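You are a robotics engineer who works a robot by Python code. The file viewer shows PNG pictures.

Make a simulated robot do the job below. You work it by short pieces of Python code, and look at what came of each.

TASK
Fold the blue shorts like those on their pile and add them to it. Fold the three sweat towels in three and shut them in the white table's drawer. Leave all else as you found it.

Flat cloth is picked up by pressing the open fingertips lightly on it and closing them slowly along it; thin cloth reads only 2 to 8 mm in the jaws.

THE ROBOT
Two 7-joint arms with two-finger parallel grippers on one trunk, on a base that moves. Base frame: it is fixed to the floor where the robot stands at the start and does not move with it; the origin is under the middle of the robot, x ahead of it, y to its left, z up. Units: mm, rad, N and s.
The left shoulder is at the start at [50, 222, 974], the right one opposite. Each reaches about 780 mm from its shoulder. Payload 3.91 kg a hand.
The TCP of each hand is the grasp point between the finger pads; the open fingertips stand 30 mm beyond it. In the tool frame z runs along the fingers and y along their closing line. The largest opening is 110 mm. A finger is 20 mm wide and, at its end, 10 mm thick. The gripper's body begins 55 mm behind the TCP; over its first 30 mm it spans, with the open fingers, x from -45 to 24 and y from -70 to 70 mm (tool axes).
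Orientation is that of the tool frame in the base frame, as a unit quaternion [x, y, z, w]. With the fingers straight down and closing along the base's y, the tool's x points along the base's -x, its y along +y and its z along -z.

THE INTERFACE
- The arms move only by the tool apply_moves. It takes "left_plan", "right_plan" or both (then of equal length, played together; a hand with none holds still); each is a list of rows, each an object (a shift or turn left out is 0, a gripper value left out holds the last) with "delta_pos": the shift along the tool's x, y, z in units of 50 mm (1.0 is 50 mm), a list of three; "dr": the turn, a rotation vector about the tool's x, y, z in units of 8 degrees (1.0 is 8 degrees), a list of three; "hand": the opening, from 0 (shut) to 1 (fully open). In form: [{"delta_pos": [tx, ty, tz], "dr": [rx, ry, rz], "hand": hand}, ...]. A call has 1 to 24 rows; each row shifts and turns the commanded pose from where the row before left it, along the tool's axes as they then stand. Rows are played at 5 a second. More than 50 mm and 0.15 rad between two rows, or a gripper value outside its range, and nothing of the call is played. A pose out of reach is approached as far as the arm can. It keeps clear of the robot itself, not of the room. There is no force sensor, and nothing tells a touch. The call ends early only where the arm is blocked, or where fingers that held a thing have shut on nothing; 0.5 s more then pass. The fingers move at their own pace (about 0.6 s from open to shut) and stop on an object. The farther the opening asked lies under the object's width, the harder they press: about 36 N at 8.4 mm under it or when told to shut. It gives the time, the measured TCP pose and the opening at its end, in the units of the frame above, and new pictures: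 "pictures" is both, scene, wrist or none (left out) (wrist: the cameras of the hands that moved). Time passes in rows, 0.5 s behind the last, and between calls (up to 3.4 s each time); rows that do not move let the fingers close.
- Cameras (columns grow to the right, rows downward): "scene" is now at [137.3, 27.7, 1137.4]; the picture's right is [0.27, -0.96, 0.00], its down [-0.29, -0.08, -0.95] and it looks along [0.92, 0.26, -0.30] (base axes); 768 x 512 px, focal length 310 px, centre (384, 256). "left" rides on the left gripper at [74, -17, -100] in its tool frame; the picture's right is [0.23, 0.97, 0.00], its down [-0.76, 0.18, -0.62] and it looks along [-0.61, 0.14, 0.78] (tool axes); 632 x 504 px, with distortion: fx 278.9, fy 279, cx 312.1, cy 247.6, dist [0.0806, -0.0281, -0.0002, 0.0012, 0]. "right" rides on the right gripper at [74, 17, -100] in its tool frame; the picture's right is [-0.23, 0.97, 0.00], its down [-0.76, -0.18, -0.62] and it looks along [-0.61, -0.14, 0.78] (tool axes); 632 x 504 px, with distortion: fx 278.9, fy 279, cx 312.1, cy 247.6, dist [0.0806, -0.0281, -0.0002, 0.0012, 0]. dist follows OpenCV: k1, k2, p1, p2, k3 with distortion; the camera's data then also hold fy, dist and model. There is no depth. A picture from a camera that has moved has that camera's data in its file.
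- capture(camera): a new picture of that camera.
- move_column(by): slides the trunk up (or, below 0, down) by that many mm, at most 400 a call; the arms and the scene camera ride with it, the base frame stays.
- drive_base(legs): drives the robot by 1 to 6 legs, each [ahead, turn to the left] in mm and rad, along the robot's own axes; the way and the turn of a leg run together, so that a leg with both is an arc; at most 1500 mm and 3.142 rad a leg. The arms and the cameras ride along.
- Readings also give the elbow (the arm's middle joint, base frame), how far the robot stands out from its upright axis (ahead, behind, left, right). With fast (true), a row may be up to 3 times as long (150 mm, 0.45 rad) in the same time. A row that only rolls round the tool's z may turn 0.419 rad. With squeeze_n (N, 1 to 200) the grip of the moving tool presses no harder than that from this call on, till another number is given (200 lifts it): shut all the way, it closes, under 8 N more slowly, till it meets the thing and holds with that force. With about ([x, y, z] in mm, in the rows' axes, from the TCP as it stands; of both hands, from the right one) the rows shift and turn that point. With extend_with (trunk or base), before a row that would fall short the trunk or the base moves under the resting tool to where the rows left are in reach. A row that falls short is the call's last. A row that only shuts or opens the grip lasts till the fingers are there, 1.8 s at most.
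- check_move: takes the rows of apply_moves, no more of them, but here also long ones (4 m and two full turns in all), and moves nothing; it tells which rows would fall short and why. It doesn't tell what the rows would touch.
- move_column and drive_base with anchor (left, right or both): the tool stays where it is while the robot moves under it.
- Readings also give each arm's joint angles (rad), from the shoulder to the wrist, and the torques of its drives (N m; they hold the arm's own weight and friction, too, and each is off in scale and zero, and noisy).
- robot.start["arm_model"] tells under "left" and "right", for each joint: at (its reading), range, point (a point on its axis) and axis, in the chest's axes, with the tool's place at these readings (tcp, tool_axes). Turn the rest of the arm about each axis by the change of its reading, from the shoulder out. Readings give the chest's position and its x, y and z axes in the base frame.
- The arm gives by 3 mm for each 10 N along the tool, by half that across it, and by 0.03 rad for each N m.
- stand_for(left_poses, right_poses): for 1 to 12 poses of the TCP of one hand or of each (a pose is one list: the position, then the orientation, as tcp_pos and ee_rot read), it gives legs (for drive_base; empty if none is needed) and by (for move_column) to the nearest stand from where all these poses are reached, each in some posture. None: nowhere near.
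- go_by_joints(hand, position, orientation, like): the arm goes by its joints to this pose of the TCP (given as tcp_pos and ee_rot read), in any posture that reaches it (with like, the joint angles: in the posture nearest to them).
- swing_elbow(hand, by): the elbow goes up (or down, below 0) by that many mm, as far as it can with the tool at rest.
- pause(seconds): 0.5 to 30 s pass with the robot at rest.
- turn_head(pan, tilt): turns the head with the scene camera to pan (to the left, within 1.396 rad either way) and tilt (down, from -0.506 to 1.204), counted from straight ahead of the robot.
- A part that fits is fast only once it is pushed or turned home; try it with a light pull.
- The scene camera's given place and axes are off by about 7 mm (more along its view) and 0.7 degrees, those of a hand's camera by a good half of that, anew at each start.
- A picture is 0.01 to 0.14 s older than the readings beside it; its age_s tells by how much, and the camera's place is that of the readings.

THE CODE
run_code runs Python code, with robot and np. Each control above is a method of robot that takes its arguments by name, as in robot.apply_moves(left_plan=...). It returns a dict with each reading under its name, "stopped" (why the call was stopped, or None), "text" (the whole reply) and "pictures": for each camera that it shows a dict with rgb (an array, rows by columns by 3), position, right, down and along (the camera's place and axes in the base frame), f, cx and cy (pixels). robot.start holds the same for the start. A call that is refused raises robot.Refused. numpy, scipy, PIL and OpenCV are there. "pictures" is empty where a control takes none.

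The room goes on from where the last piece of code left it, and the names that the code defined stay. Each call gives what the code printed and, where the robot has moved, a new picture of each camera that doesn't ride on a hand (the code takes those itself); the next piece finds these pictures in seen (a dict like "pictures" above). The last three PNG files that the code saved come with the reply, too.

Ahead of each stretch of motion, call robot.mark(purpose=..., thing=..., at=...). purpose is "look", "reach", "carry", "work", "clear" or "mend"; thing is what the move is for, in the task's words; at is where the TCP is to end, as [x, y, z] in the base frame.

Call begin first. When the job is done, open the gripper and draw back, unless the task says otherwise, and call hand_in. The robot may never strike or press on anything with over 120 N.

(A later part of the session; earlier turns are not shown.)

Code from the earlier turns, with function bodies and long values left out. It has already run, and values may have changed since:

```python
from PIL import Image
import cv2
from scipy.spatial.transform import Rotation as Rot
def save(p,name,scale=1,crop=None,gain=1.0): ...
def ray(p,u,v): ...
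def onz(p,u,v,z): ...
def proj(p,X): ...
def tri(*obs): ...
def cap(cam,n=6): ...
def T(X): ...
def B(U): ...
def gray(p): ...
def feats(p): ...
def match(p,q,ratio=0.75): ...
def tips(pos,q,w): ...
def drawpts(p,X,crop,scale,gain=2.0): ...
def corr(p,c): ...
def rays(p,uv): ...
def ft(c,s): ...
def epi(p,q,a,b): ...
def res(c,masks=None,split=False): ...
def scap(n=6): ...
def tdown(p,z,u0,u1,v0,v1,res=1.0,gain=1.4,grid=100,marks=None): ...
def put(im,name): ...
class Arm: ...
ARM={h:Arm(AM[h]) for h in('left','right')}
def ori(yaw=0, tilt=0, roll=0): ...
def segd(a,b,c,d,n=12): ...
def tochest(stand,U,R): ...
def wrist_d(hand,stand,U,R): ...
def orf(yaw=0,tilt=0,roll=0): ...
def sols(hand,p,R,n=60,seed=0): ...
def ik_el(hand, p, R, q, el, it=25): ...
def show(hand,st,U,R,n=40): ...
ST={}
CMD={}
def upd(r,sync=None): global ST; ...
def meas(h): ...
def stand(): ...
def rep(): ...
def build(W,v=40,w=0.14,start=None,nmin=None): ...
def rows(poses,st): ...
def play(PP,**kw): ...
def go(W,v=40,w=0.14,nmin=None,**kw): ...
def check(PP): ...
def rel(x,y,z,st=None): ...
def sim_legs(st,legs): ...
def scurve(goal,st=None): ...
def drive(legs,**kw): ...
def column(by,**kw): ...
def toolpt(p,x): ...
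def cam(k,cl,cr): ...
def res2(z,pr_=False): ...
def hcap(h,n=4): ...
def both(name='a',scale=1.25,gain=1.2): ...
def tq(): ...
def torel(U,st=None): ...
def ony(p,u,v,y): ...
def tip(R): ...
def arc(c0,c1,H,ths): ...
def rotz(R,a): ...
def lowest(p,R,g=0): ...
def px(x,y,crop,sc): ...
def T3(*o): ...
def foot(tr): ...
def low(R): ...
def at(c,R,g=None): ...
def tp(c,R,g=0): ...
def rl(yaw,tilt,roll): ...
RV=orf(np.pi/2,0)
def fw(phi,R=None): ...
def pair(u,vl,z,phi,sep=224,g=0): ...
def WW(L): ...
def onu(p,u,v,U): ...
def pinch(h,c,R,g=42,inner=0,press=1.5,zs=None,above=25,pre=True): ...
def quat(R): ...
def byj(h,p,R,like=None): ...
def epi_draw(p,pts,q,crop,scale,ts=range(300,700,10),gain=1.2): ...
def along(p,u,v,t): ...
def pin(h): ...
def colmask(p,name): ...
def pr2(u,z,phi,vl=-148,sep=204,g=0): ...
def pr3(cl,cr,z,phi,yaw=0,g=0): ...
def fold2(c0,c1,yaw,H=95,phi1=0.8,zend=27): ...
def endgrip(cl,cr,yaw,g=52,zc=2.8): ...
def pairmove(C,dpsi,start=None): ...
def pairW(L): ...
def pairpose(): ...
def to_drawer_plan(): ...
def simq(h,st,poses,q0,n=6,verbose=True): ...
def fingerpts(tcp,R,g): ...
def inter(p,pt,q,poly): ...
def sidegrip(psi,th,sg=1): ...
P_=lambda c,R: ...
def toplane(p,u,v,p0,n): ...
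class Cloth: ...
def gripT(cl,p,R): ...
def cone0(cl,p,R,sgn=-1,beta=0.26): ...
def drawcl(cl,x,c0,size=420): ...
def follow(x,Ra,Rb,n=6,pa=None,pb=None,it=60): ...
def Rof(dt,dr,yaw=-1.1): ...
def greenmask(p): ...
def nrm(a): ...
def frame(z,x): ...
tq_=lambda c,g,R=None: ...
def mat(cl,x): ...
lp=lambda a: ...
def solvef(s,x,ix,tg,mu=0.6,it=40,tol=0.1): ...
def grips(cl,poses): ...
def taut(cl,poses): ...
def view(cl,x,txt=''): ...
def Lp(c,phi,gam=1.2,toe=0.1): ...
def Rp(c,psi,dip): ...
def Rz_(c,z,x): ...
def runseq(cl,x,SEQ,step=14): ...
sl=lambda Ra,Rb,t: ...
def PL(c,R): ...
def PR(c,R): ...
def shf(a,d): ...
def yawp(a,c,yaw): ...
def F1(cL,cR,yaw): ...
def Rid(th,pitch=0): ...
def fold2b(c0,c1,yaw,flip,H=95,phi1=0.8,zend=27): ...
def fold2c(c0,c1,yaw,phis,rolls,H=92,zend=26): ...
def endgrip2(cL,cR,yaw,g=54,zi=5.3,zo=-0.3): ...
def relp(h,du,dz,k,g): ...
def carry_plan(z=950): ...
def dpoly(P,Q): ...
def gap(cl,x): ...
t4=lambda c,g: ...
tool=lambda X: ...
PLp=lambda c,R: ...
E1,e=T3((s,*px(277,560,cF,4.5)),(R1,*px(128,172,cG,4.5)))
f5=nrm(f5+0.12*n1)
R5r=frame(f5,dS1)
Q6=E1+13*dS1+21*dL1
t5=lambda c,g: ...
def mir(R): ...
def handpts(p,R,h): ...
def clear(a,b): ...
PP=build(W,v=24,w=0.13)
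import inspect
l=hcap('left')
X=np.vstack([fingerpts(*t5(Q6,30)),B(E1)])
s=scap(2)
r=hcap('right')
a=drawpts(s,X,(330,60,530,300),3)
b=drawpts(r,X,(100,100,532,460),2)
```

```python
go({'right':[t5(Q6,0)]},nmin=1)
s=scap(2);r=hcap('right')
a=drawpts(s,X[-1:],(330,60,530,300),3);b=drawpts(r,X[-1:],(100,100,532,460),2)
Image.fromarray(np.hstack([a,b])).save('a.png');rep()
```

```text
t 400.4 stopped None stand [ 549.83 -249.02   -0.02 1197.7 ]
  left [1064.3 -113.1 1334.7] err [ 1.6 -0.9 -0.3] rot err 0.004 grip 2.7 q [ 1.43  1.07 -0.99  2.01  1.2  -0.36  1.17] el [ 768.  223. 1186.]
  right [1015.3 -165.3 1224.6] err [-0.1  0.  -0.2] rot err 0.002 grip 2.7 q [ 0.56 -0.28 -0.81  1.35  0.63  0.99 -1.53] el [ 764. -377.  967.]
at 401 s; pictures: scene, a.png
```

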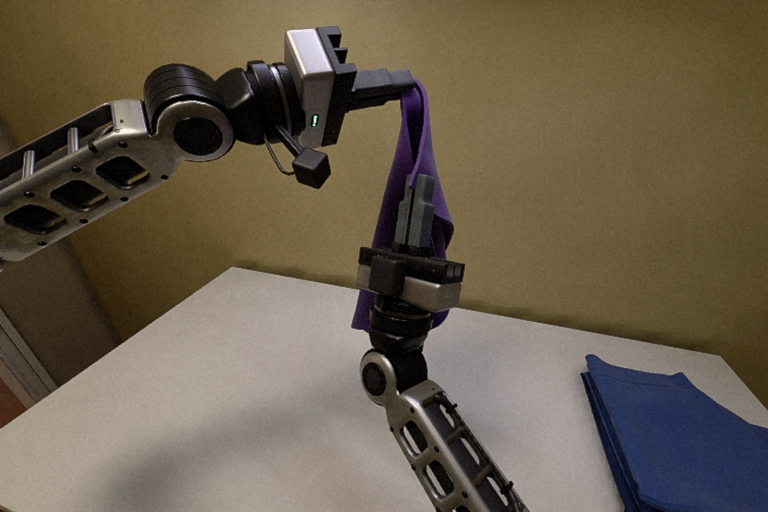

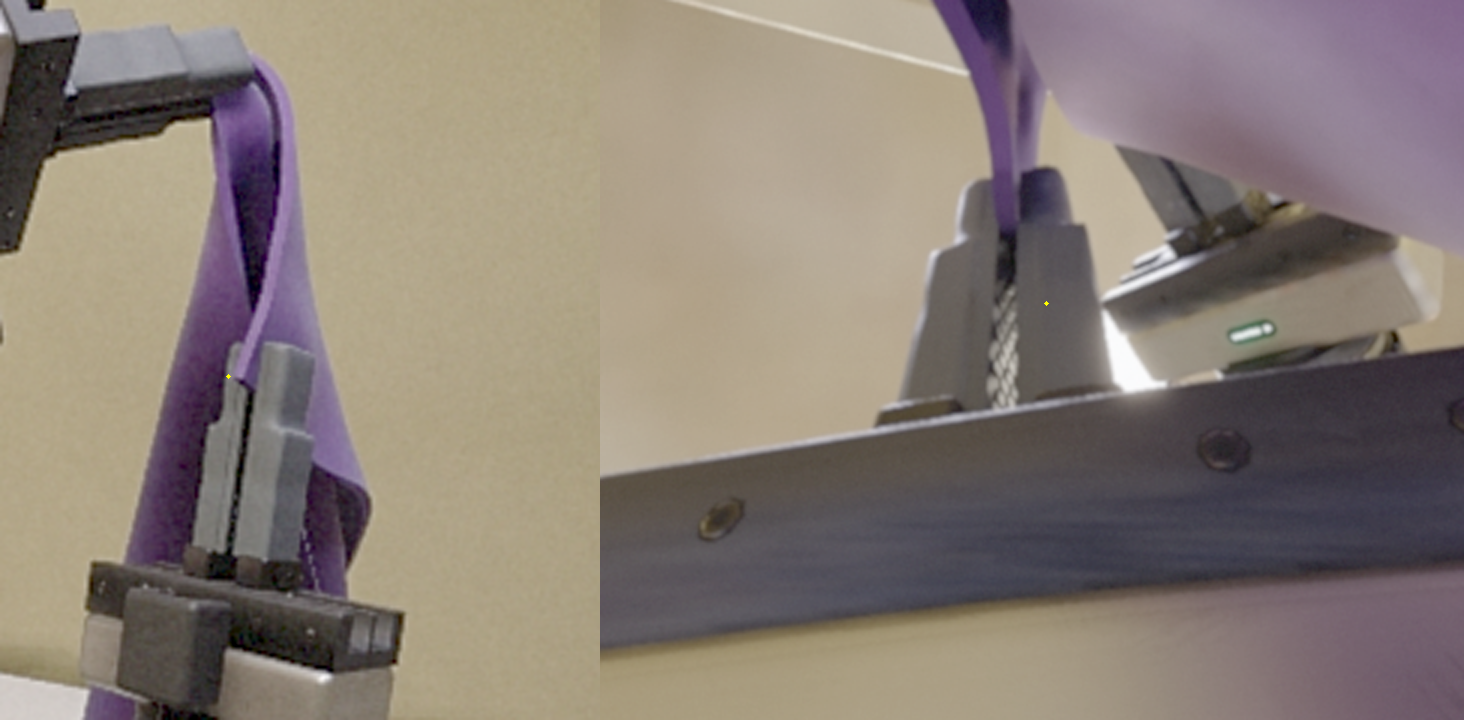

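```python
import types
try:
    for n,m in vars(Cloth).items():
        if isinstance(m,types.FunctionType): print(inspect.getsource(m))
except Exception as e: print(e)
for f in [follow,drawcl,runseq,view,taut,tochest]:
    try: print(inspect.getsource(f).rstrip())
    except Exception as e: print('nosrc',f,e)
print(RV, ARM['right'].fk(np.array(ST['right_joint angles']))[2])
try:
    import numba;print('numba')
except Exception as e: print(e)
import os;print(os.cpu_count())
```

```text
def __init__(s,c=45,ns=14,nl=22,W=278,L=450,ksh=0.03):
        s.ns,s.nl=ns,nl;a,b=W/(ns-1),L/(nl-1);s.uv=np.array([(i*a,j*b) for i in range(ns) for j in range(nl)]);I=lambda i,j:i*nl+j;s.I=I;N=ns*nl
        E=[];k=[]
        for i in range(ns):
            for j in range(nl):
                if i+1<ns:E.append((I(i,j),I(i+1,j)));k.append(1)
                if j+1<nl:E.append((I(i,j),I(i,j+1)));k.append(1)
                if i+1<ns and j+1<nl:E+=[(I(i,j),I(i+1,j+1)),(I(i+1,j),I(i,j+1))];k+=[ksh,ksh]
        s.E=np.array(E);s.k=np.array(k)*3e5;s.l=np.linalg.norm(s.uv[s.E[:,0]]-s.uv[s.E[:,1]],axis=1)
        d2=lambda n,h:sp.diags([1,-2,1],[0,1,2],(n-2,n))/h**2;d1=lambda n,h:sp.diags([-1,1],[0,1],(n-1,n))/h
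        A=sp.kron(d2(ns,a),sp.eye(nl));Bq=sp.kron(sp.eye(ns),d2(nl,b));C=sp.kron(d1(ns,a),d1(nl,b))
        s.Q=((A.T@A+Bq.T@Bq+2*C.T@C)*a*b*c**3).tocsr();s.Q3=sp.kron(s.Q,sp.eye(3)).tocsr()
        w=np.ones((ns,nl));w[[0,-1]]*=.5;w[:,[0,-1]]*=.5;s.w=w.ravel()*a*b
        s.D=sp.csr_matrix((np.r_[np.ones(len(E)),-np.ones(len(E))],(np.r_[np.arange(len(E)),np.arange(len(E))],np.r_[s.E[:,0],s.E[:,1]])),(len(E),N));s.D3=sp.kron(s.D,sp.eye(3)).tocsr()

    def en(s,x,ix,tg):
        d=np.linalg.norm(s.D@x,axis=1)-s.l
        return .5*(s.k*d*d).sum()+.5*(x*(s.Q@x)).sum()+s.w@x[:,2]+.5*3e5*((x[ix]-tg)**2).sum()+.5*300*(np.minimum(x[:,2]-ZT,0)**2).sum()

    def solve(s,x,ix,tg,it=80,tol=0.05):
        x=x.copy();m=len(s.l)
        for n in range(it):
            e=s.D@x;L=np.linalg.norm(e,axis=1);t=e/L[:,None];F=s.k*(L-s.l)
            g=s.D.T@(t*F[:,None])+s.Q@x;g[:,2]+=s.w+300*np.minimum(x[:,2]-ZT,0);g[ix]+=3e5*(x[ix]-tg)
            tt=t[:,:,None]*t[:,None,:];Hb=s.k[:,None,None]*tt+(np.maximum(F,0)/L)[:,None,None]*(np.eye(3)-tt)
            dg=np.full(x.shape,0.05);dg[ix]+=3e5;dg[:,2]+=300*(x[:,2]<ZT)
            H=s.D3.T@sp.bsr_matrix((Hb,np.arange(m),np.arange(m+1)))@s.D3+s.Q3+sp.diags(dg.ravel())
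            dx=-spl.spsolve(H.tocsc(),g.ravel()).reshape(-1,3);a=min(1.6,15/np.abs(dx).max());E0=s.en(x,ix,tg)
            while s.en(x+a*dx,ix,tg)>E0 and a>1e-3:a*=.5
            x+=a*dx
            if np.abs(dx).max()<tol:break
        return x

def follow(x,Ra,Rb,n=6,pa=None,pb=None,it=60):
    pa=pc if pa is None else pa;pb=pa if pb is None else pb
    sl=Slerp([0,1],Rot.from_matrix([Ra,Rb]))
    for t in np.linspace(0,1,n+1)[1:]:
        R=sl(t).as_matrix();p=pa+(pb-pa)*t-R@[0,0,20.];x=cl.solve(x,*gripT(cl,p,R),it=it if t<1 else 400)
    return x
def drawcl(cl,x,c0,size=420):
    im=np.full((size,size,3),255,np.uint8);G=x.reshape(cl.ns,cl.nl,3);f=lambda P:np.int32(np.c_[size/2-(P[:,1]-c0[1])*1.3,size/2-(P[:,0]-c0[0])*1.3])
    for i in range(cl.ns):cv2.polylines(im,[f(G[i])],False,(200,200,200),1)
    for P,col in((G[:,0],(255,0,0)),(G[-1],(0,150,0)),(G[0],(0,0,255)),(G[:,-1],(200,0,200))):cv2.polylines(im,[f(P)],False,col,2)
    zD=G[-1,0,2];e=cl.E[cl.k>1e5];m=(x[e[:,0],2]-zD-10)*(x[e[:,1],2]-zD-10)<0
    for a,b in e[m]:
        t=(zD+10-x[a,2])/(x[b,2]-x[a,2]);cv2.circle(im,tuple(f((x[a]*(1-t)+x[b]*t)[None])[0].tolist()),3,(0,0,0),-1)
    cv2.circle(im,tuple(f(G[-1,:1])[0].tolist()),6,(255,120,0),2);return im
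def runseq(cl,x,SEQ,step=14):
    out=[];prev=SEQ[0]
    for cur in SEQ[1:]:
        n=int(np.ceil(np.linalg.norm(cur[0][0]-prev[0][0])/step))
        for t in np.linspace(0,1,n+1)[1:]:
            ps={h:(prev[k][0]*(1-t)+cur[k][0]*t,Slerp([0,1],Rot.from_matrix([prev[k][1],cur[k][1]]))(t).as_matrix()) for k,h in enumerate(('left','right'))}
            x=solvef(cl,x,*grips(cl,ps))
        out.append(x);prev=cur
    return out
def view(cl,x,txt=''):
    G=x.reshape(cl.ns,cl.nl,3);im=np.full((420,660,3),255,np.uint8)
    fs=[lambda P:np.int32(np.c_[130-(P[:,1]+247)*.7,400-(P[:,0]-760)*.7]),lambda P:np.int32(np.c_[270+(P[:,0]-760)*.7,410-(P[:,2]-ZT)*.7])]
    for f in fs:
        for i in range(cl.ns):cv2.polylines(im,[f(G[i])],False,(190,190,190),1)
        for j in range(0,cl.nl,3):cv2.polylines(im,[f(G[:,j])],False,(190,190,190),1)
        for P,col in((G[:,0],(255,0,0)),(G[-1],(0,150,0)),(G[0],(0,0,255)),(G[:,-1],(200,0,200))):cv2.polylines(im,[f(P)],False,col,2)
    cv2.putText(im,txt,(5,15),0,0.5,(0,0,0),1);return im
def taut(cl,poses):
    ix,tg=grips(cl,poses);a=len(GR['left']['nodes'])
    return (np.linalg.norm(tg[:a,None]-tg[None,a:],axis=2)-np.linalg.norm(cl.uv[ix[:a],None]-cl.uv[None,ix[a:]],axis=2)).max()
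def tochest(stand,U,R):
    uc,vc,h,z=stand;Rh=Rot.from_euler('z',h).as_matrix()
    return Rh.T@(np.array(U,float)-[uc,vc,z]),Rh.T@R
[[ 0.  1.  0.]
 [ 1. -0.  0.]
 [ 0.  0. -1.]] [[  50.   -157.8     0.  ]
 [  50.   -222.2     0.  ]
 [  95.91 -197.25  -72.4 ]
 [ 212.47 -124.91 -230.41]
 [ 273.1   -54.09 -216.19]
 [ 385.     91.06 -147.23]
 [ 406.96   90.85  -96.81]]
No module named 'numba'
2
at 401 s; pictures: none, as the robot has not moved
```

```python
cp=Cloth(c=22,ksh=0.01)
def gnodes(cl,uv0,ax,az,ay_sign=None,rad=24):
    # uv0: material point at the finger tip centre(z=25); ax,az: material directions of tool x,z
    d=cl.uv-uv0;ix=np.where(np.linalg.norm(d,axis=1)<rad)[0]
    return ix,np.c_[d[ix]@ax,np.zeros(len(ix)),d[ix]@az+25]
# right: S=(.92,-.38) L=(.38,.92) in tool (x,z)
axr=np.array([.92,.38]);azr=np.array([-.38,.92]);uvr=19.6*axr+9.5*azr
gR=gnodes(cp,uvr,axr,azr,rad=23)
al=0.6;azl=np.array([np.cos(al),-np.sin(al)]);axl=np.array([np.sin(al),np.cos(al)])
gL=gnodes(cp,np.array([6,155.]),axl,azl,rad=20)
print(gR[0],gL[0])
def tgs(L=None,R=None):
    ix=[];tg=[]
    for g,ps in((gL,L),(gR,R)):
        if ps is not None: ix.append(g[0]);tg.append(ps[0]+g[1]@ps[1].T)
    return np.concatenate(ix),np.vstack(tg)
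# init: cone from G
G0=pin('left');d=cp.uv-[0,155];r_=np.linalg.norm(d,axis=1);an=np.arctan2(d[:,0],-d[:,1])
ph=np.pi+0.4+an*1.85;sn=1/1.85*0.6
x0=G0+np.c_[r_*sn*np.cos(ph),r_*sn*np.sin(ph),-r_*np.sqrt(1-sn*sn)]
import time;t0=time.time()
xp=cp.solve(x0,*tgs(CMD['left'],CMD['right']),it=300);print(time.time()-t0)
def ovl(cl,x,p,crop,sc):
    im=(255*np.clip((p['rgb']/255.)**(1/1.6),0,1)).astype(np.uint8)[crop[1]:crop[3],crop[0]:crop[2]];im=cv2.resize(im,None,fx=sc,fy=sc,interpolation=cv2.INTER_CUBIC)
    G=x.reshape(cl.ns,cl.nl,3)
    for P,col in((G[:,0],(255,0,0)),(G[-1],(0,150,0)),(G[0],(0,0,255)),(G[:,-1],(255,0,255))):
        q=np.array(proj(p,np.array([B(a) for a in P])));cv2.polylines(im,[np.int32((q-crop[:2]+.5)*sc)],False,col,1)
    return im
a=ovl(cp,xp,s,(300,60,500,370),2.7);b=drawcl(cp,xp,G0)
Image.fromarray(np.hstack([a,np.vstack([b,np.zeros((a.shape[0]-420,420,3),np.uint8)])])).save('a.png')
Gx=xp.reshape(14,22,3);print(Gx[0,0],Gx[-1,0],Gx[-1,-1],Gx[0,-1])
```

```text
[ 0  1 22 23] [ 7  8 29]
0.6503369808197021
[1005.64 -156.89 1246.1 ] [1041.71 -185.4  1049.88] [1116.44  -97.29  935.37] [ 997.26 -227.11 1082.6 ]
at 401 s; pictures: a.png
```

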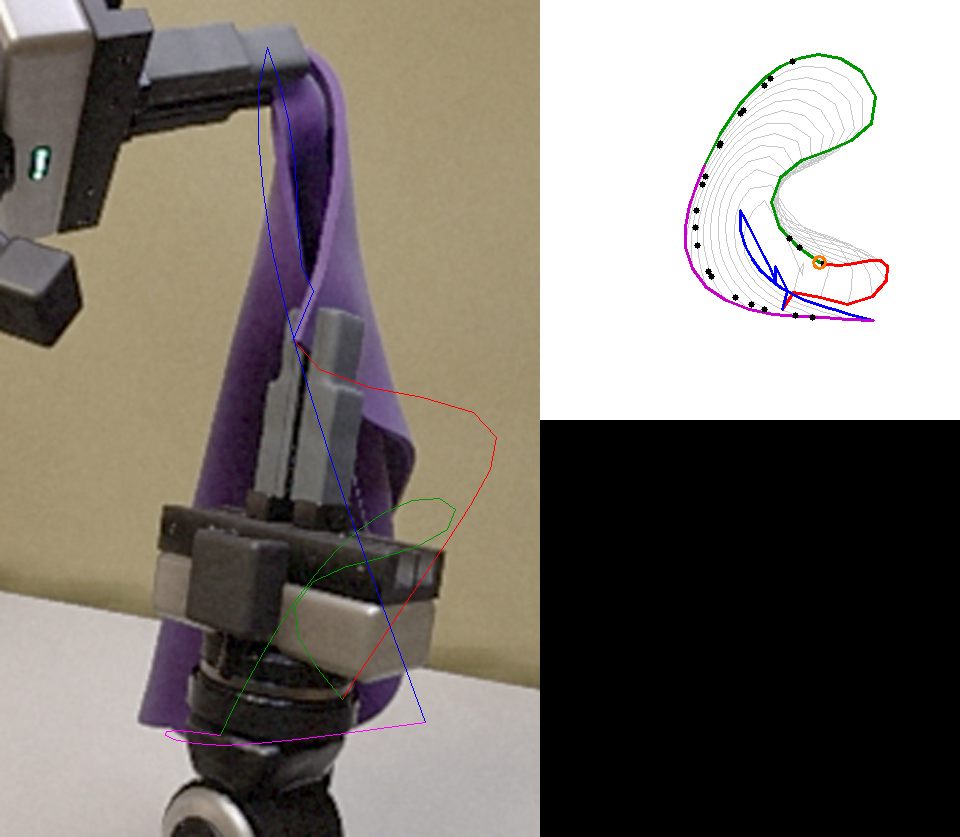

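```python
cp=Cloth(c=17,ksh=0.01);xp=cp.solve(xp,*tgs(CMD['left'],CMD['right']),it=300)
def simseq(x,SEQ,step=15):
    prev=SEQ[0]
    for cur in SEQ[1:]:
        n=max(int(np.ceil(max(max(np.linalg.norm(c[0]-p[0])/step,Rot.from_matrix(c[1]@p[1].T).magnitude()/0.15) for c,p in zip(cur,prev) if c is not None))),1)
        for t in np.linspace(0,1,n+1)[1:]:
            ps=[None if c is None else (p[0]*(1-t)+c[0]*t,sl(p[1],c[1],t)) for c,p in zip(cur,prev)]
            x=cp.solve(x,*tgs(*ps),it=40 if t<1 else 200)
        prev=cur
    return x
RL0=CMD['left'][1];ims=[];res=[]
for hd,dt,dr,Gf in [(0.9,.75,.55,(1125,-245,1240)),(0.6,.6,.7,(1135,-265,1250)),(0.9,.75,.55,(1065,-215,1215))]:
    RH=mir(Rof(dt,-dr,-hd));cR=np.array([1050,-270,1338.])
    RLf=Rof(0.6,-0.7,-1.15)
    SEQ=[(CMD['left'],CMD['right']),(PLp((1110,-180,1315),sl(RL0,RLf,.5)),PLp((1025,-235,1295),sl(R5r,RH,.5))),(PLp(Gf,RLf),PLp(cR,RH))]
    print([clear(a,b) for a,b in SEQ])
    x1=simseq(xp,SEQ);x2=cp.solve(x1,*tgs(None,SEQ[-1][1]),it=600);res.append((x1,x2))
    ims.append(np.vstack([drawcl(cp,x1,cR),drawcl(cp,x2,cR)]));Gx=x2.reshape(14,22,3);print(Gx[-1,0],Gx[-1,-1],Gx[0,-1])
Image.fromarray(np.hstack(ims)).save('a.png')
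```

```text
[np.float64(63.0), np.float64(45.0), np.float64(90.0)]
[ 970.36 -271.55 1092.97] [1089.3  -328.03  830.12] [1000.95 -221.28  937.73]
[np.float64(63.0), np.float64(29.0), np.float64(68.0)]
[1000.81 -297.1  1092.42] [1049.67 -325.08  828.1 ] [1056.72 -199.49  933.51]
[np.float64(63.0), np.float64(45.0), np.float64(117.0)]
[ 968.91 -270.68 1093.11] [1091.23 -326.54  830.13] [ 998.82 -224.26  937.84]
at 401 s; pictures: a.png
```

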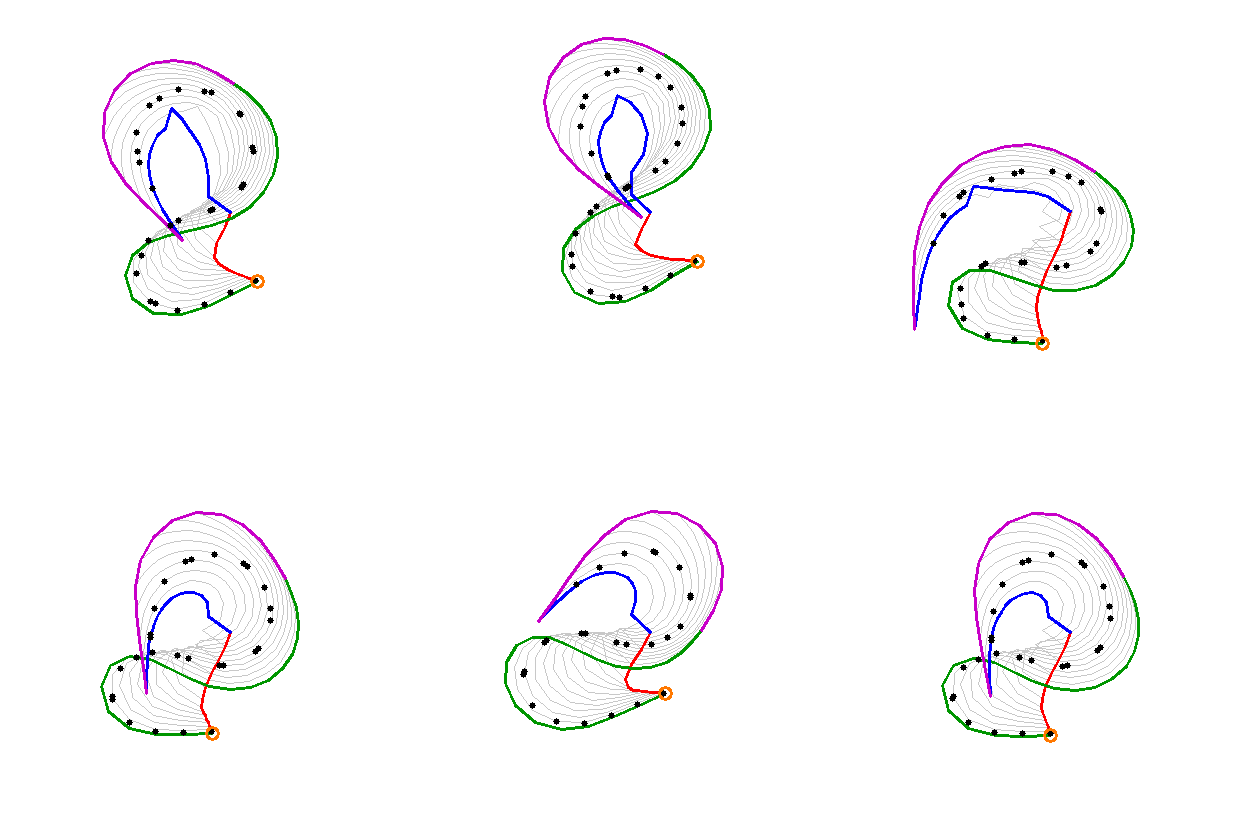

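```python
print([ (j['range']) for j in robot.start['arm_model']['right']['joints']] if 'joints' in robot.start['arm_model']['right'] else robot.start['arm_model']['right'])
st=stand();qR=ST['right_joint angles'];qL=ST['left_joint angles']
print(np.linalg.norm(ARM['right'].fk(np.array(qR))[0]-ARM['right'].fk(np.array(qR))[2][5]))
for hd,dt,dr,c in [(0.35,.65,.65,(1100,-270,1370)),(0.6,.7,.6,(1080,-270,1370)),(0.35,.9,.65,(1100,-270,1370))]:
    RH=mir(Rof(dt,-dr,-hd));print(hd,dt,dr,RH[:,2],RH[:,0])
    c0=pin('right');c=np.array(c,float)
    simq('right',st,[PLp(c0+(c-c0)*t,sl(R5r,RH,t))[:2] for t in(.25,.5,.75,1)],qR)
```

```text
{'at': [1.79978, 0.63617, -1.55544, 1.66051, -1.37323, 1.70431, -2.10382], 'range': [[-1.15192, 2.96706], [-0.40143, 2.56563], [-2.56563, 2.56563], [0.03491, 2.51327], [-2.86234, 2.86234], [-2.00713, 2.00713], [-3.00197, 3.00197]], 'point': [[50.0, -157.8, 0.0], [50.0, -222.2, 0.0], [119.9, -275.3, 16.3], [294.6, -382.9, 57.4], [357.6, -314.6, 73.5], [456.0, -147.3, 99.5], [456.0, -147.3, 44.5]], 'axis': [[0.0, -1.0, 0.0], [0.2271, 0.0, -0.9739], [0.7834, -0.5941, 0.1827], [-0.2359, -0.0123, 0.9717], [0.5025, 0.8543, 0.1329], [-0.8619, 0.5071, -0.0008], [0.0006, -0.0006, -1.0]], 'slides': [False, False, False, False, False, False, False], 'tcp': [456.1, -147.4, -90.5], 'tool_axes': [[-1.0, -0.0011, -0.0006], [-0.0011, 1.0, -0.0006], [0.0006, -0.0006, -1.0]]}
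190.0000536743832
0.35 0.65 0.65 [0.96 0.27 0.1 ] [-0.08  0.61 -0.79]
  right [1029. -190. 1261.] q [ 0.5  -0.35 -0.73  1.6   1.02  0.71 -1.66] err 0.000 el [ 195. -107. -234.] wd 437
  right [1043. -217. 1296.] q [ 0.58 -0.35 -0.69  1.83  1.84  0.73 -2.13] err 0.000 el [ 213. -108. -222.] wd 389
  right [1058. -246. 1332.] q [ 0.77 -0.35 -0.54  1.96  2.5   1.01 -2.39] err 0.000 el [ 254. -110. -187.] wd 360
  right [1076. -277. 1367.] q [ 0.91 -0.35 -0.18  1.95  2.81  1.25 -2.6 ] err 0.121 el [ 292. -113. -135.] wd 362
0.6 0.7 0.6 [0.87 0.47 0.15] [-0.17  0.56 -0.81]
  right [1024. -192. 1261.] q [ 0.45 -0.35 -0.7   1.67  0.99  0.6  -1.64] err 0.000 el [ 182. -108. -242.] wd 423
  right [1033. -220. 1296.] q [ 0.5  -0.35 -0.64  1.93  2.07  0.58 -2.36] err 0.000 el [ 197. -109. -234.] wd 365
  right [1044. -250. 1332.] q [ 0.73 -0.29 -0.48  2.07  2.81  0.97 -2.58] err 0.000 el [ 251. -127. -198.] wd 333
  right [1058. -282. 1366.] q [ 0.93 -0.35 -0.47  2.04  2.81  1.35 -2.3 ] err 0.466 el [ 264. -114. -177.] wd 339
0.35 0.9 0.65 [0.95 0.11 0.29] [ 0.15  0.66 -0.74]
  right [1030. -190. 1260.] q [ 0.52 -0.35 -0.72  1.54  0.91  0.77 -1.54] err 0.000 el [ 200. -107. -231.] wd 449
  right [1044. -216. 1294.] q [ 0.58 -0.35 -0.69  1.73  1.53  0.7  -1.83] err 0.000 el [ 213. -108. -222.] wd 410
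  right [1060. -243. 1328.] q [ 0.7  -0.35 -0.59  1.88  2.17  0.83 -2.12] err 0.000 el [ 241. -109. -199.] wd 379
  right [1076. -273. 1363.] q [ 0.89 -0.35 -0.41  1.93  2.67  1.06 -2.22] err 0.000 el [ 276. -112. -161.] wd 366
at 401 s; pictures: none, as the robot has not moved
```

```python
def dirv(hd,el): return np.array([np.cos(hd)*np.cos(el),np.sin(hd)*np.cos(el),np.sin(el)])
def Rher(hd,el,roll):
    # fingers along heading/elevation; roll 0: camera (tool x) on the lower side; roll>0: camera swings to the left
    z=dirv(hd,el);lf=np.array([-np.sin(hd),np.cos(hd),0]);dn=np.cross(lf,z);return frame(z,np.cos(roll)*dn+np.sin(roll)*lf)
def her(R):
    z=R[:,2];hd=np.arctan2(z[1],z[0]);el=np.arcsin(z[2]);lf=np.array([-np.sin(hd),np.cos(hd),0]);dn=np.cross(lf,z);return np.round([hd,el,np.arctan2(R[:,0]@lf,R[:,0]@dn)],2)
print(her(R5r),her(mir(Rof(.75,-.55,-.9))),her(RL0),her(fw(.8)))
for via in [[((1020,-250,1290),(1.0,.95,-1.0)),((1040,-310,1330),(1.2,.5,-.2)),((1070,-335,1365),(0.85,.1,.55))],
            [((1020,-250,1290),(1.2,.95,-1.0)),((1040,-310,1330),(1.35,.5,-.2)),((1070,-335,1365),(0.9,.1,.55))]]:
    ps=[PLp(c,Rher(*a)) for c,a in via]
    PPt=build({'right':ps},v=22,w=0.13)
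    simq('right',st,[p[:2] for p in PPt['right'][1::2]+PPt['right'][-1:]],qR,n=3)
    ex=[PLp((1150,-360,1300),fw(.8)),PLp((1010,-360,1100),fw(.3)),PLp((860,-360,940),fw(-.2)),PLp((960,-360,830),fw(-.5))]
    check(build({'right':ps+ex},v=30))
```

```text
[-0.03  1.16 -0.43] [0.78 0.19 0.56] [-0.8   0.12 -0.71] [ 0.   -0.77  1.57]
  right [1013. -210. 1244.] q [ 0.57 -0.04 -0.8   1.65  0.74  0.69 -1.39] err 0.000 el [ 223. -197. -242.] wd 427
  right [1012. -247. 1262.] q [ 0.66  0.22 -0.79  1.81  0.83  0.52 -1.16] err 0.000 el [ 241. -275. -223.] wd 392
  right [1013. -273. 1276.] q [ 0.76  0.42 -0.81  1.9   0.93  0.42 -0.91] err 0.000 el [ 251. -332. -191.] wd 373
  right [1016. -293. 1288.] q [ 0.83  0.56 -0.8   1.97  1.07  0.31 -0.69] err 0.000 el [ 251. -368. -165.] wd 358
  right [1021. -310. 1299.] q [ 0.99  0.73 -0.91  1.98  1.14  0.29 -0.37] err 0.000 el [ 252. -408. -117.] wd 356
  right [1028. -323. 1310.] q [ 1.26  0.87 -1.15  1.94  1.07  0.36  0.11] err 0.000 el [ 248. -438.  -55.] wd 365
  right [1034. -333. 1322.] q [ 1.47  0.94 -1.33  1.91  1.01  0.36  0.51] err 0.000 el [ 240. -452.  -13.] wd 372
  right [1040. -342. 1335.] q [ 1.47  0.97 -1.22  1.96  1.22  0.11  0.55] err 0.001 el [ 233. -457.  -11.] wd 358
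  right [1046. -349. 1348.] q [ 1.36  0.92 -0.93  1.98  1.24 -0.25  0.71] err 0.001 el [ 242. -449.  -29.] wd 355
  right [1054. -354. 1363.] q [ 1.45  0.88 -0.9   1.94  1.29 -0.51  0.91] err 0.000 el [ 251. -442.  -12.] wd 364
  right [1054. -354. 1363.] q [ 1.45  0.88 -0.9   1.94  1.29 -0.51  0.91] err 0.000 el [ 251. -442.  -12.] wd 364
50 rows: every row is in reach
  right [1015. -201. 1240.] q [ 0.59 -0.06 -0.82  1.59  0.72  0.75 -1.35] err 0.000 el [ 227. -190. -238.] wd 439
  right [1015. -233. 1254.] q [ 0.69  0.18 -0.84  1.73  0.79  0.62 -1.1 ] err 0.000 el [ 247. -261. -220.] wd 411
  right [1015. -260. 1267.] q [ 0.85  0.42 -0.94  1.77  0.81  0.63 -0.76] err 0.000 el [ 267. -328. -175.] wd 401
  right [1016. -281. 1280.] q [ 0.95  0.57 -0.98  1.84  0.89  0.55 -0.5 ] err 0.000 el [ 267. -370. -142.] wd 386
  right [1021. -301. 1292.] q [ 1.09  0.72 -1.07  1.87  0.94  0.51 -0.18] err 0.000 el [ 263. -405. -101.] wd 379
  right [1028. -317. 1304.] q [ 1.29  0.83 -1.23  1.85  0.9   0.53  0.24] err 0.000 el [ 257. -430.  -52.] wd 385
  right [1034. -330. 1316.] q [ 1.52  0.89 -1.43  1.77  0.79  0.6   0.69] err 0.000 el [ 252. -441.   -7.] wd 401
  right [1040. -339. 1329.] q [ 1.62  0.95 -1.46  1.84  0.87  0.43  0.88] err 0.000 el [ 238. -453.   11.] wd 386
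  right [1046. -347. 1342.] q [ 1.74  1.   -1.49  1.91  0.96  0.2   1.05] err 0.000 el [ 225. -462.   31.] wd 372
  right [1051. -353. 1356.] q [ 2.04  1.   -1.73  1.92  1.04  0.05  1.31] err 0.001 el [ 209. -462.   77.] wd 369
  right [1055. -354. 1363.] q [ 2.3   0.96 -1.97  1.9   1.1   0.05  1.47] err 0.001 el [ 194. -455.  117.] wd 372
52 rows: every row is in reach
at 401 s; pictures: scene
```

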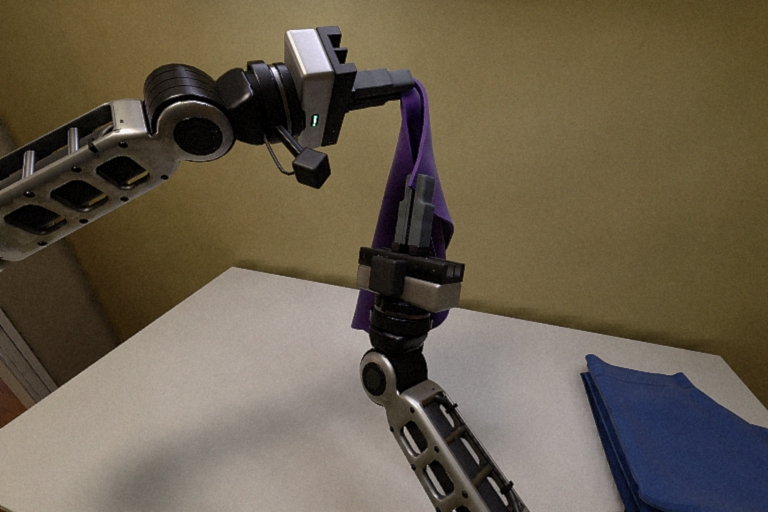

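```python
RH=Rher(0.75,0.08,0.55);cR=np.array([1075,-315,1365.])
xf=cp.solve(simseq(res[0][1],[(None,PLp((1050,-270,1338),mir(Rof(.75,-.55,-.9)))),(None,PLp(cR,RH))]),*tgs(None,PLp(cR,RH)),it=300)
Gx=xf.reshape(14,22,3);print('free G',Gx[0,7].round(),'E2',Gx[-1,0].round(),Gx[-1,-1].round(),Gx[0,-1].round())
HO=[(PLp((1100,-185,1335),Rher(-.85,.12,-.7)),PLp((1022,-235,1282),Rher(.7,.98,-.8))),
    (PLp((1118,-235,1310),Rher(-.95,.12,-.7)),PLp((1042,-290,1328),Rher(.98,.52,-.12))),
    (PLp((1108,-262,1262),Rher(-1.05,.08,-.65)),PLp(cR,RH))]
PP=build(WW(HO),v=18,w=0.11)
x=xp;prev=(CMD['left'],CMD['right'])
for i,(a,b) in enumerate(zip(PP['left'],PP['right'])):
    x=cp.solve(x,*tgs(a,b),it=40)
    hp=[handpts(q[0],q[1],h) for q,h in((a,'left'),(b,'right'))];hp=[np.delete(H,[57,58,59],0) for H in hp]
    if i%2==0: print(i,clear(a,b),np.linalg.norm(a[0]+a[1][:,2]*25-b[0]-b[1][:,2]*25).round(),[np.linalg.norm(H[:,None]-x[None],axis=2).min().round() for H in hp])
simq('right',st,[p[:2] for p in PP['right'][1::3]+PP['right'][-1:]],qR,n=3)
simq('left',st,[p[:2] for p in PP['left'][3::5]+PP['left'][-1:]],qL,n=3)
check(PP)
x2=cp.solve(x,*tgs(None,HO[-1][1]),it=600)
Image.fromarray(np.hstack([drawcl(cp,x,cR),drawcl(cp,x2,cR)])).save('a.png')
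```

```text
free G [1098. -283. 1254.] E2 [ 998. -331. 1121.] [1118. -370.  856.] [1024. -268.  964.]
0 60.0 110.0 [np.float64(60.0), np.float64(3.0)]
2 56.0 108.0 [np.float64(60.0), np.float64(14.0)]
4 67.0 107.0 [np.float64(52.0), np.float64(18.0)]
6 66.0 104.0 [np.float64(42.0), np.float64(21.0)]
8 72.0 102.0 [np.float64(42.0), np.float64(14.0)]
10 78.0 99.0 [np.float64(45.0), np.float64(19.0)]
12 84.0 96.0 [np.float64(47.0), np.float64(24.0)]
14 88.0 94.0 [np.float64(52.0), np.float64(48.0)]
16 92.0 96.0 [np.float64(56.0), np.float64(50.0)]
18 101.0 105.0 [np.float64(56.0), np.float64(51.0)]
20 117.0 120.0 [np.float64(56.0), np.float64(46.0)]
  right [1013. -203. 1241.] q [ 0.54 -0.1  -0.79  1.62  0.73  0.72 -1.45] err 0.000 el [ 214. -178. -245.] wd 432
  right [1011. -246. 1262.] q [ 0.58  0.15 -0.72  1.87  0.9   0.41 -1.26] err 0.000 el [ 225. -253. -239.] wd 380
  right [1015. -272. 1281.] q [ 0.52  0.13 -0.51  2.02  1.15  0.01 -1.18] err 0.001 el [ 214. -252. -248.] wd 346
  right [1022. -293. 1298.] q [ 0.53 -0.01 -0.25  2.07  1.14 -0.46 -0.9 ] err 0.000 el [ 217. -215. -247.] wd 334
  right [1030. -308. 1316.] q [ 0.66  0.03 -0.13  2.03  1.22 -0.73 -0.57] err 0.000 el [ 248. -228. -223.] wd 344
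  right [1040. -321. 1335.] q [ 0.78 -0.01 -0.08  2.07  0.89 -0.99 -0.01] err 0.000 el [ 274. -216. -197.] wd 333
  right [1052. -330. 1356.] q [ 0.97 -0.04 -0.04  2.02  0.75 -1.3   0.37] err 0.000 el [ 307. -210. -152.] wd 346
  right [1057. -332. 1363.] q [ 1.04 -0.04 -0.03  1.98  0.73 -1.39  0.47] err 0.001 el [ 317. -210. -133.] wd 356
  left [1081. -159. 1333.] q [ 1.44  0.9  -1.02  1.92  1.12 -0.38  1.18] err 0.000 el [247. 446. -15.] wd 369
  left [1096. -192. 1324.] q [ 1.46  0.8  -1.07  1.83  1.17 -0.33  1.1 ] err 0.000 el [269. 424. -15.] wd 389
  left [1104. -215. 1307.] q [ 1.47  0.75 -1.15  1.77  1.27 -0.25  0.98] err 0.000 el [279. 412. -15.] wd 401
  left [1100. -234. 1276.] q [ 1.49  0.74 -1.26  1.76  1.53 -0.17  0.69] err 0.001 el [282. 409. -13.] wd 404
  left [1096. -240. 1260.] q [ 1.44  0.73 -1.24  1.76  1.64 -0.17  0.54] err 0.001 el [283. 407. -24.] wd 403
21 rows: every row is in reach
at 401 s; pictures: scene, a.png
```

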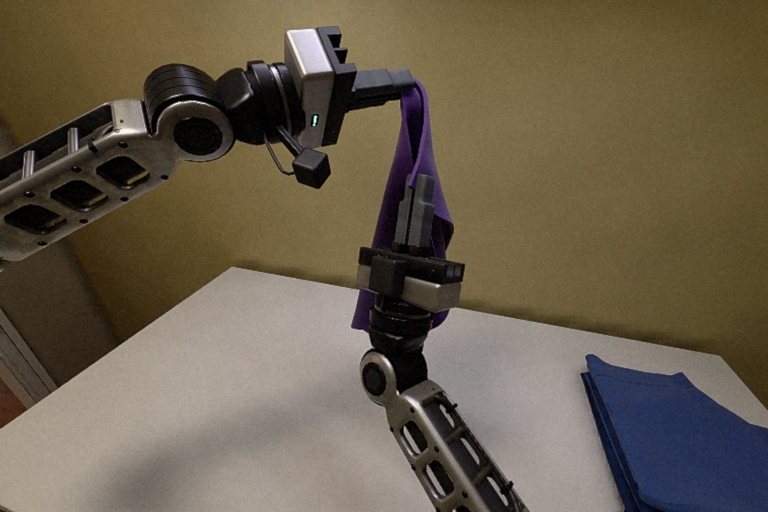

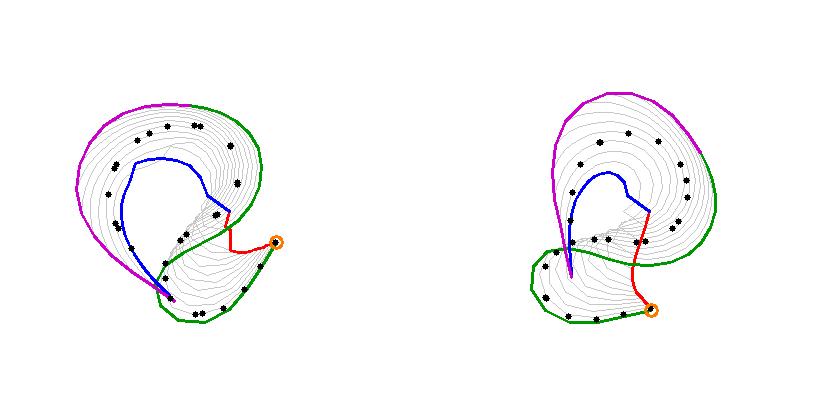

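```python
robot.mark(purpose='work',thing='purple sweat towel (hand it over to hang by its corner)',at=B(HO[-1][1][0]).tolist())
play(PP);rep()
r_=robot.turn_head(pan=-0.12,tilt=0.45);upd(r_,[]) if False else None
a,b=both('h');s=scap(2);save(s,'s',2,gain=1.3)
```

```text
t 405.4 stopped None stand [ 549.83 -249.02   -0.02 1198.  ]
  left [1097.4 -241.4 1259. ] err [ 1.8 -1.  -1. ] rot err 0.006 grip 2.7 q [ 1.46  0.73 -1.27  1.77  1.6  -0.15  0.59] el [ 843.  154. 1177.]
  right [1057.2 -332.  1363.4] err [ 0.5 -0.1  0.4] rot err 0.005 grip 2.7 q [ 1.04 -0.05 -0.02  1.99  0.73 -1.41  0.47] el [ 867. -461. 1065.]
at 409 s; pictures: scene, h.png, s.png
```

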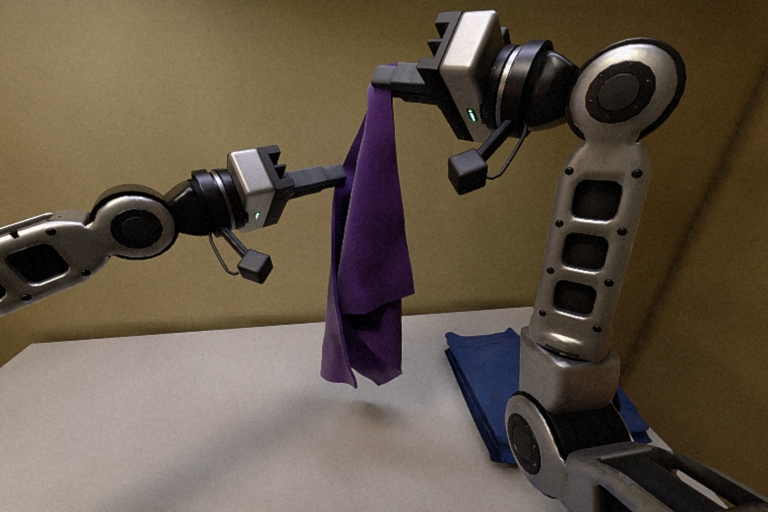

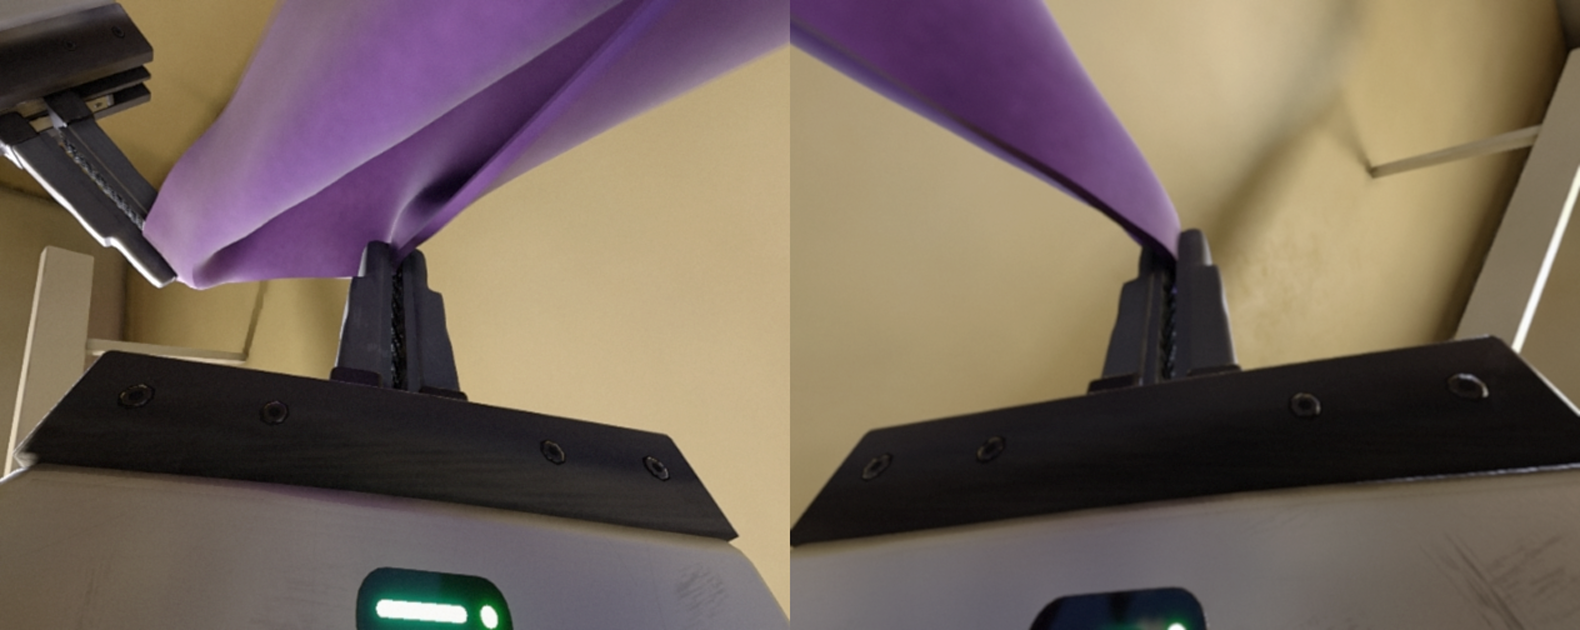

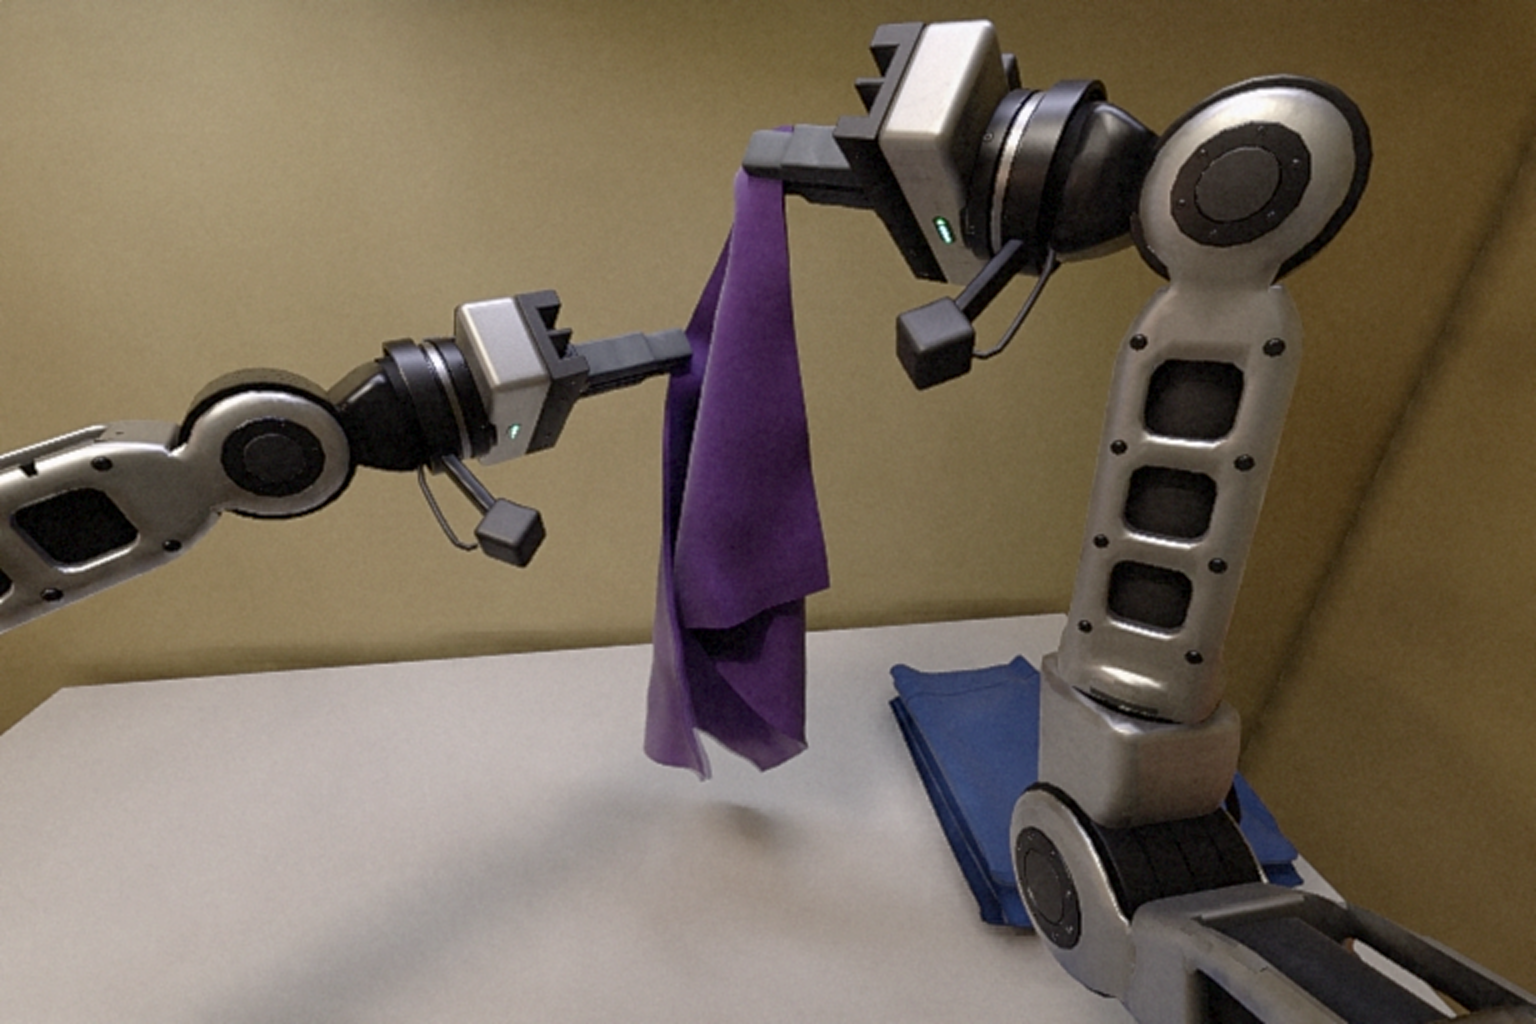

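```python
qR=ST['right_joint angles'];qL=ST['left_joint angles'];st=stand()
xh=x.copy()
a=ovl(cp,xh,s,(280,40,480,420),2.2)
cR2=np.array([1135,-365,1370.]);RH2=Rher(-0.15,0.05,0.6)
x3=cp.solve(simseq(x2,[(None,PLp(cR,RH)),(None,PLp(cR2,RH2))]),*tgs(None,PLp(cR2,RH2)),it=400)
Gx=x3.reshape(14,22,3);E2m=Gx[-1,0];print(E2m,nrm(Gx[-1,2]-E2m),nrm(Gx[-3,0]-E2m))
b=np.vstack([drawcl(cp,x3,cR2),np.zeros((a.shape[0]-420,420,3),np.uint8)])
Image.fromarray(np.hstack([a,b])).save('a.png')
# real E2 on the ray
E1n=CMD['right'][0]+CMD['right'][1]@[-19.6,0,15.5];o,d=ray(s,414.3,293.3)
for t in(380,400,420,440,460):
    P=T(o+d*t);print(P.round(),np.linalg.norm(P-E1n).round())
print(xh.reshape(14,22,3)[-1,0])
```

```text
[1072.69 -321.19 1126.17] [ 0.55  0.83 -0.06] [ 0.13 -0.01  0.99]
[1013. -348. 1137.] 252.0
[1029. -353. 1127.] 259.0
[1045. -357. 1116.] 268.0
[1062. -361. 1105.] 278.0
[1078. -366. 1095.] 289.0
[1050.33 -366.52 1117.81]
at 409 s; pictures: a.png
```

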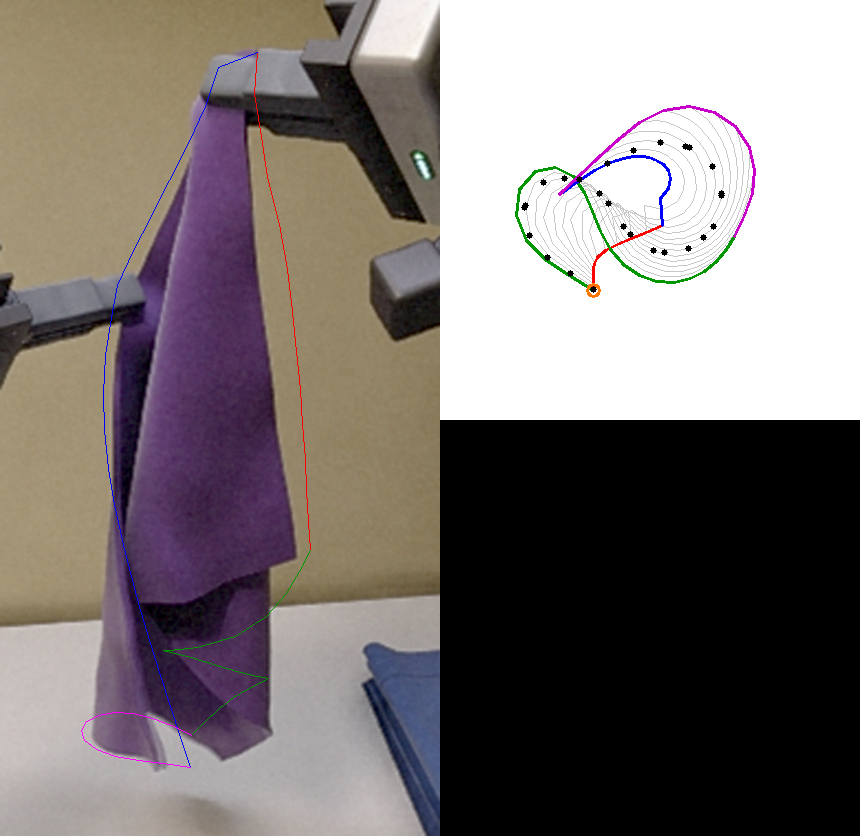

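```python
ims=[]
for el in(-.15,0.1,.35):
    row=[]
    for ro in(0.1,.35,.6):
        R=Rher(-0.15,el,ro);y=cp.solve(simseq(x3,[(None,PLp(cR2,RH2)),(None,PLp(cR2,R))]),*tgs(None,PLp(cR2,R)),it=400)
        Gx=y.reshape(14,22,3);e=Gx[-1,0];dl=nrm(Gx[-1,2]-e);print(el,ro,(e-cR2).round(),'L heading %.2f'%np.arctan2(dl[1],dl[0]),dl,nrm(Gx[-3,0]-e))
        row.append(drawcl(cp,y,cR2)[60:360,40:380])
    ims.append(np.hstack(row))
Image.fromarray(np.vstack(ims)).save('a.png')
```

```text
-0.15 0.1 [ -98.   16. -237.] L heading 1.14 [ 0.41  0.89 -0.18] [0.21 0.09 0.97]
-0.15 0.35 [ -79.    9. -241.] L heading 1.37 [ 0.2   0.97 -0.12] [0.13 0.1  0.99]
-0.15 0.6 [ -70.   11. -241.] L heading 1.41 [ 0.16  0.98 -0.12] [0.11 0.1  0.99]
0.1 0.1 [ -77.   79. -239.] L heading 0.07 [ 0.97  0.07 -0.24] [ 0.25 -0.19  0.95]
0.1 0.35 [ -67.   65. -243.] L heading 0.59 [ 0.83  0.56 -0.09] [ 0.17 -0.1   0.98]
0.1 0.6 [ -58.   49. -244.] L heading 0.89 [ 0.63  0.77 -0.06] [ 0.13 -0.03  0.99]
0.35 0.1 [ -22.   99. -243.] L heading -0.52 [ 0.85 -0.49 -0.21] [ 0.06 -0.29  0.95]
0.35 0.35 [ -23.   90. -245.] L heading -0.00 [ 1.   -0.   -0.06] [ 0.05 -0.21  0.98]
0.35 0.6 [ -29.   76. -245.] L heading 0.36 [ 0.93  0.36 -0.03] [ 0.08 -0.13  0.99]
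at 409 s; pictures: a.png
```

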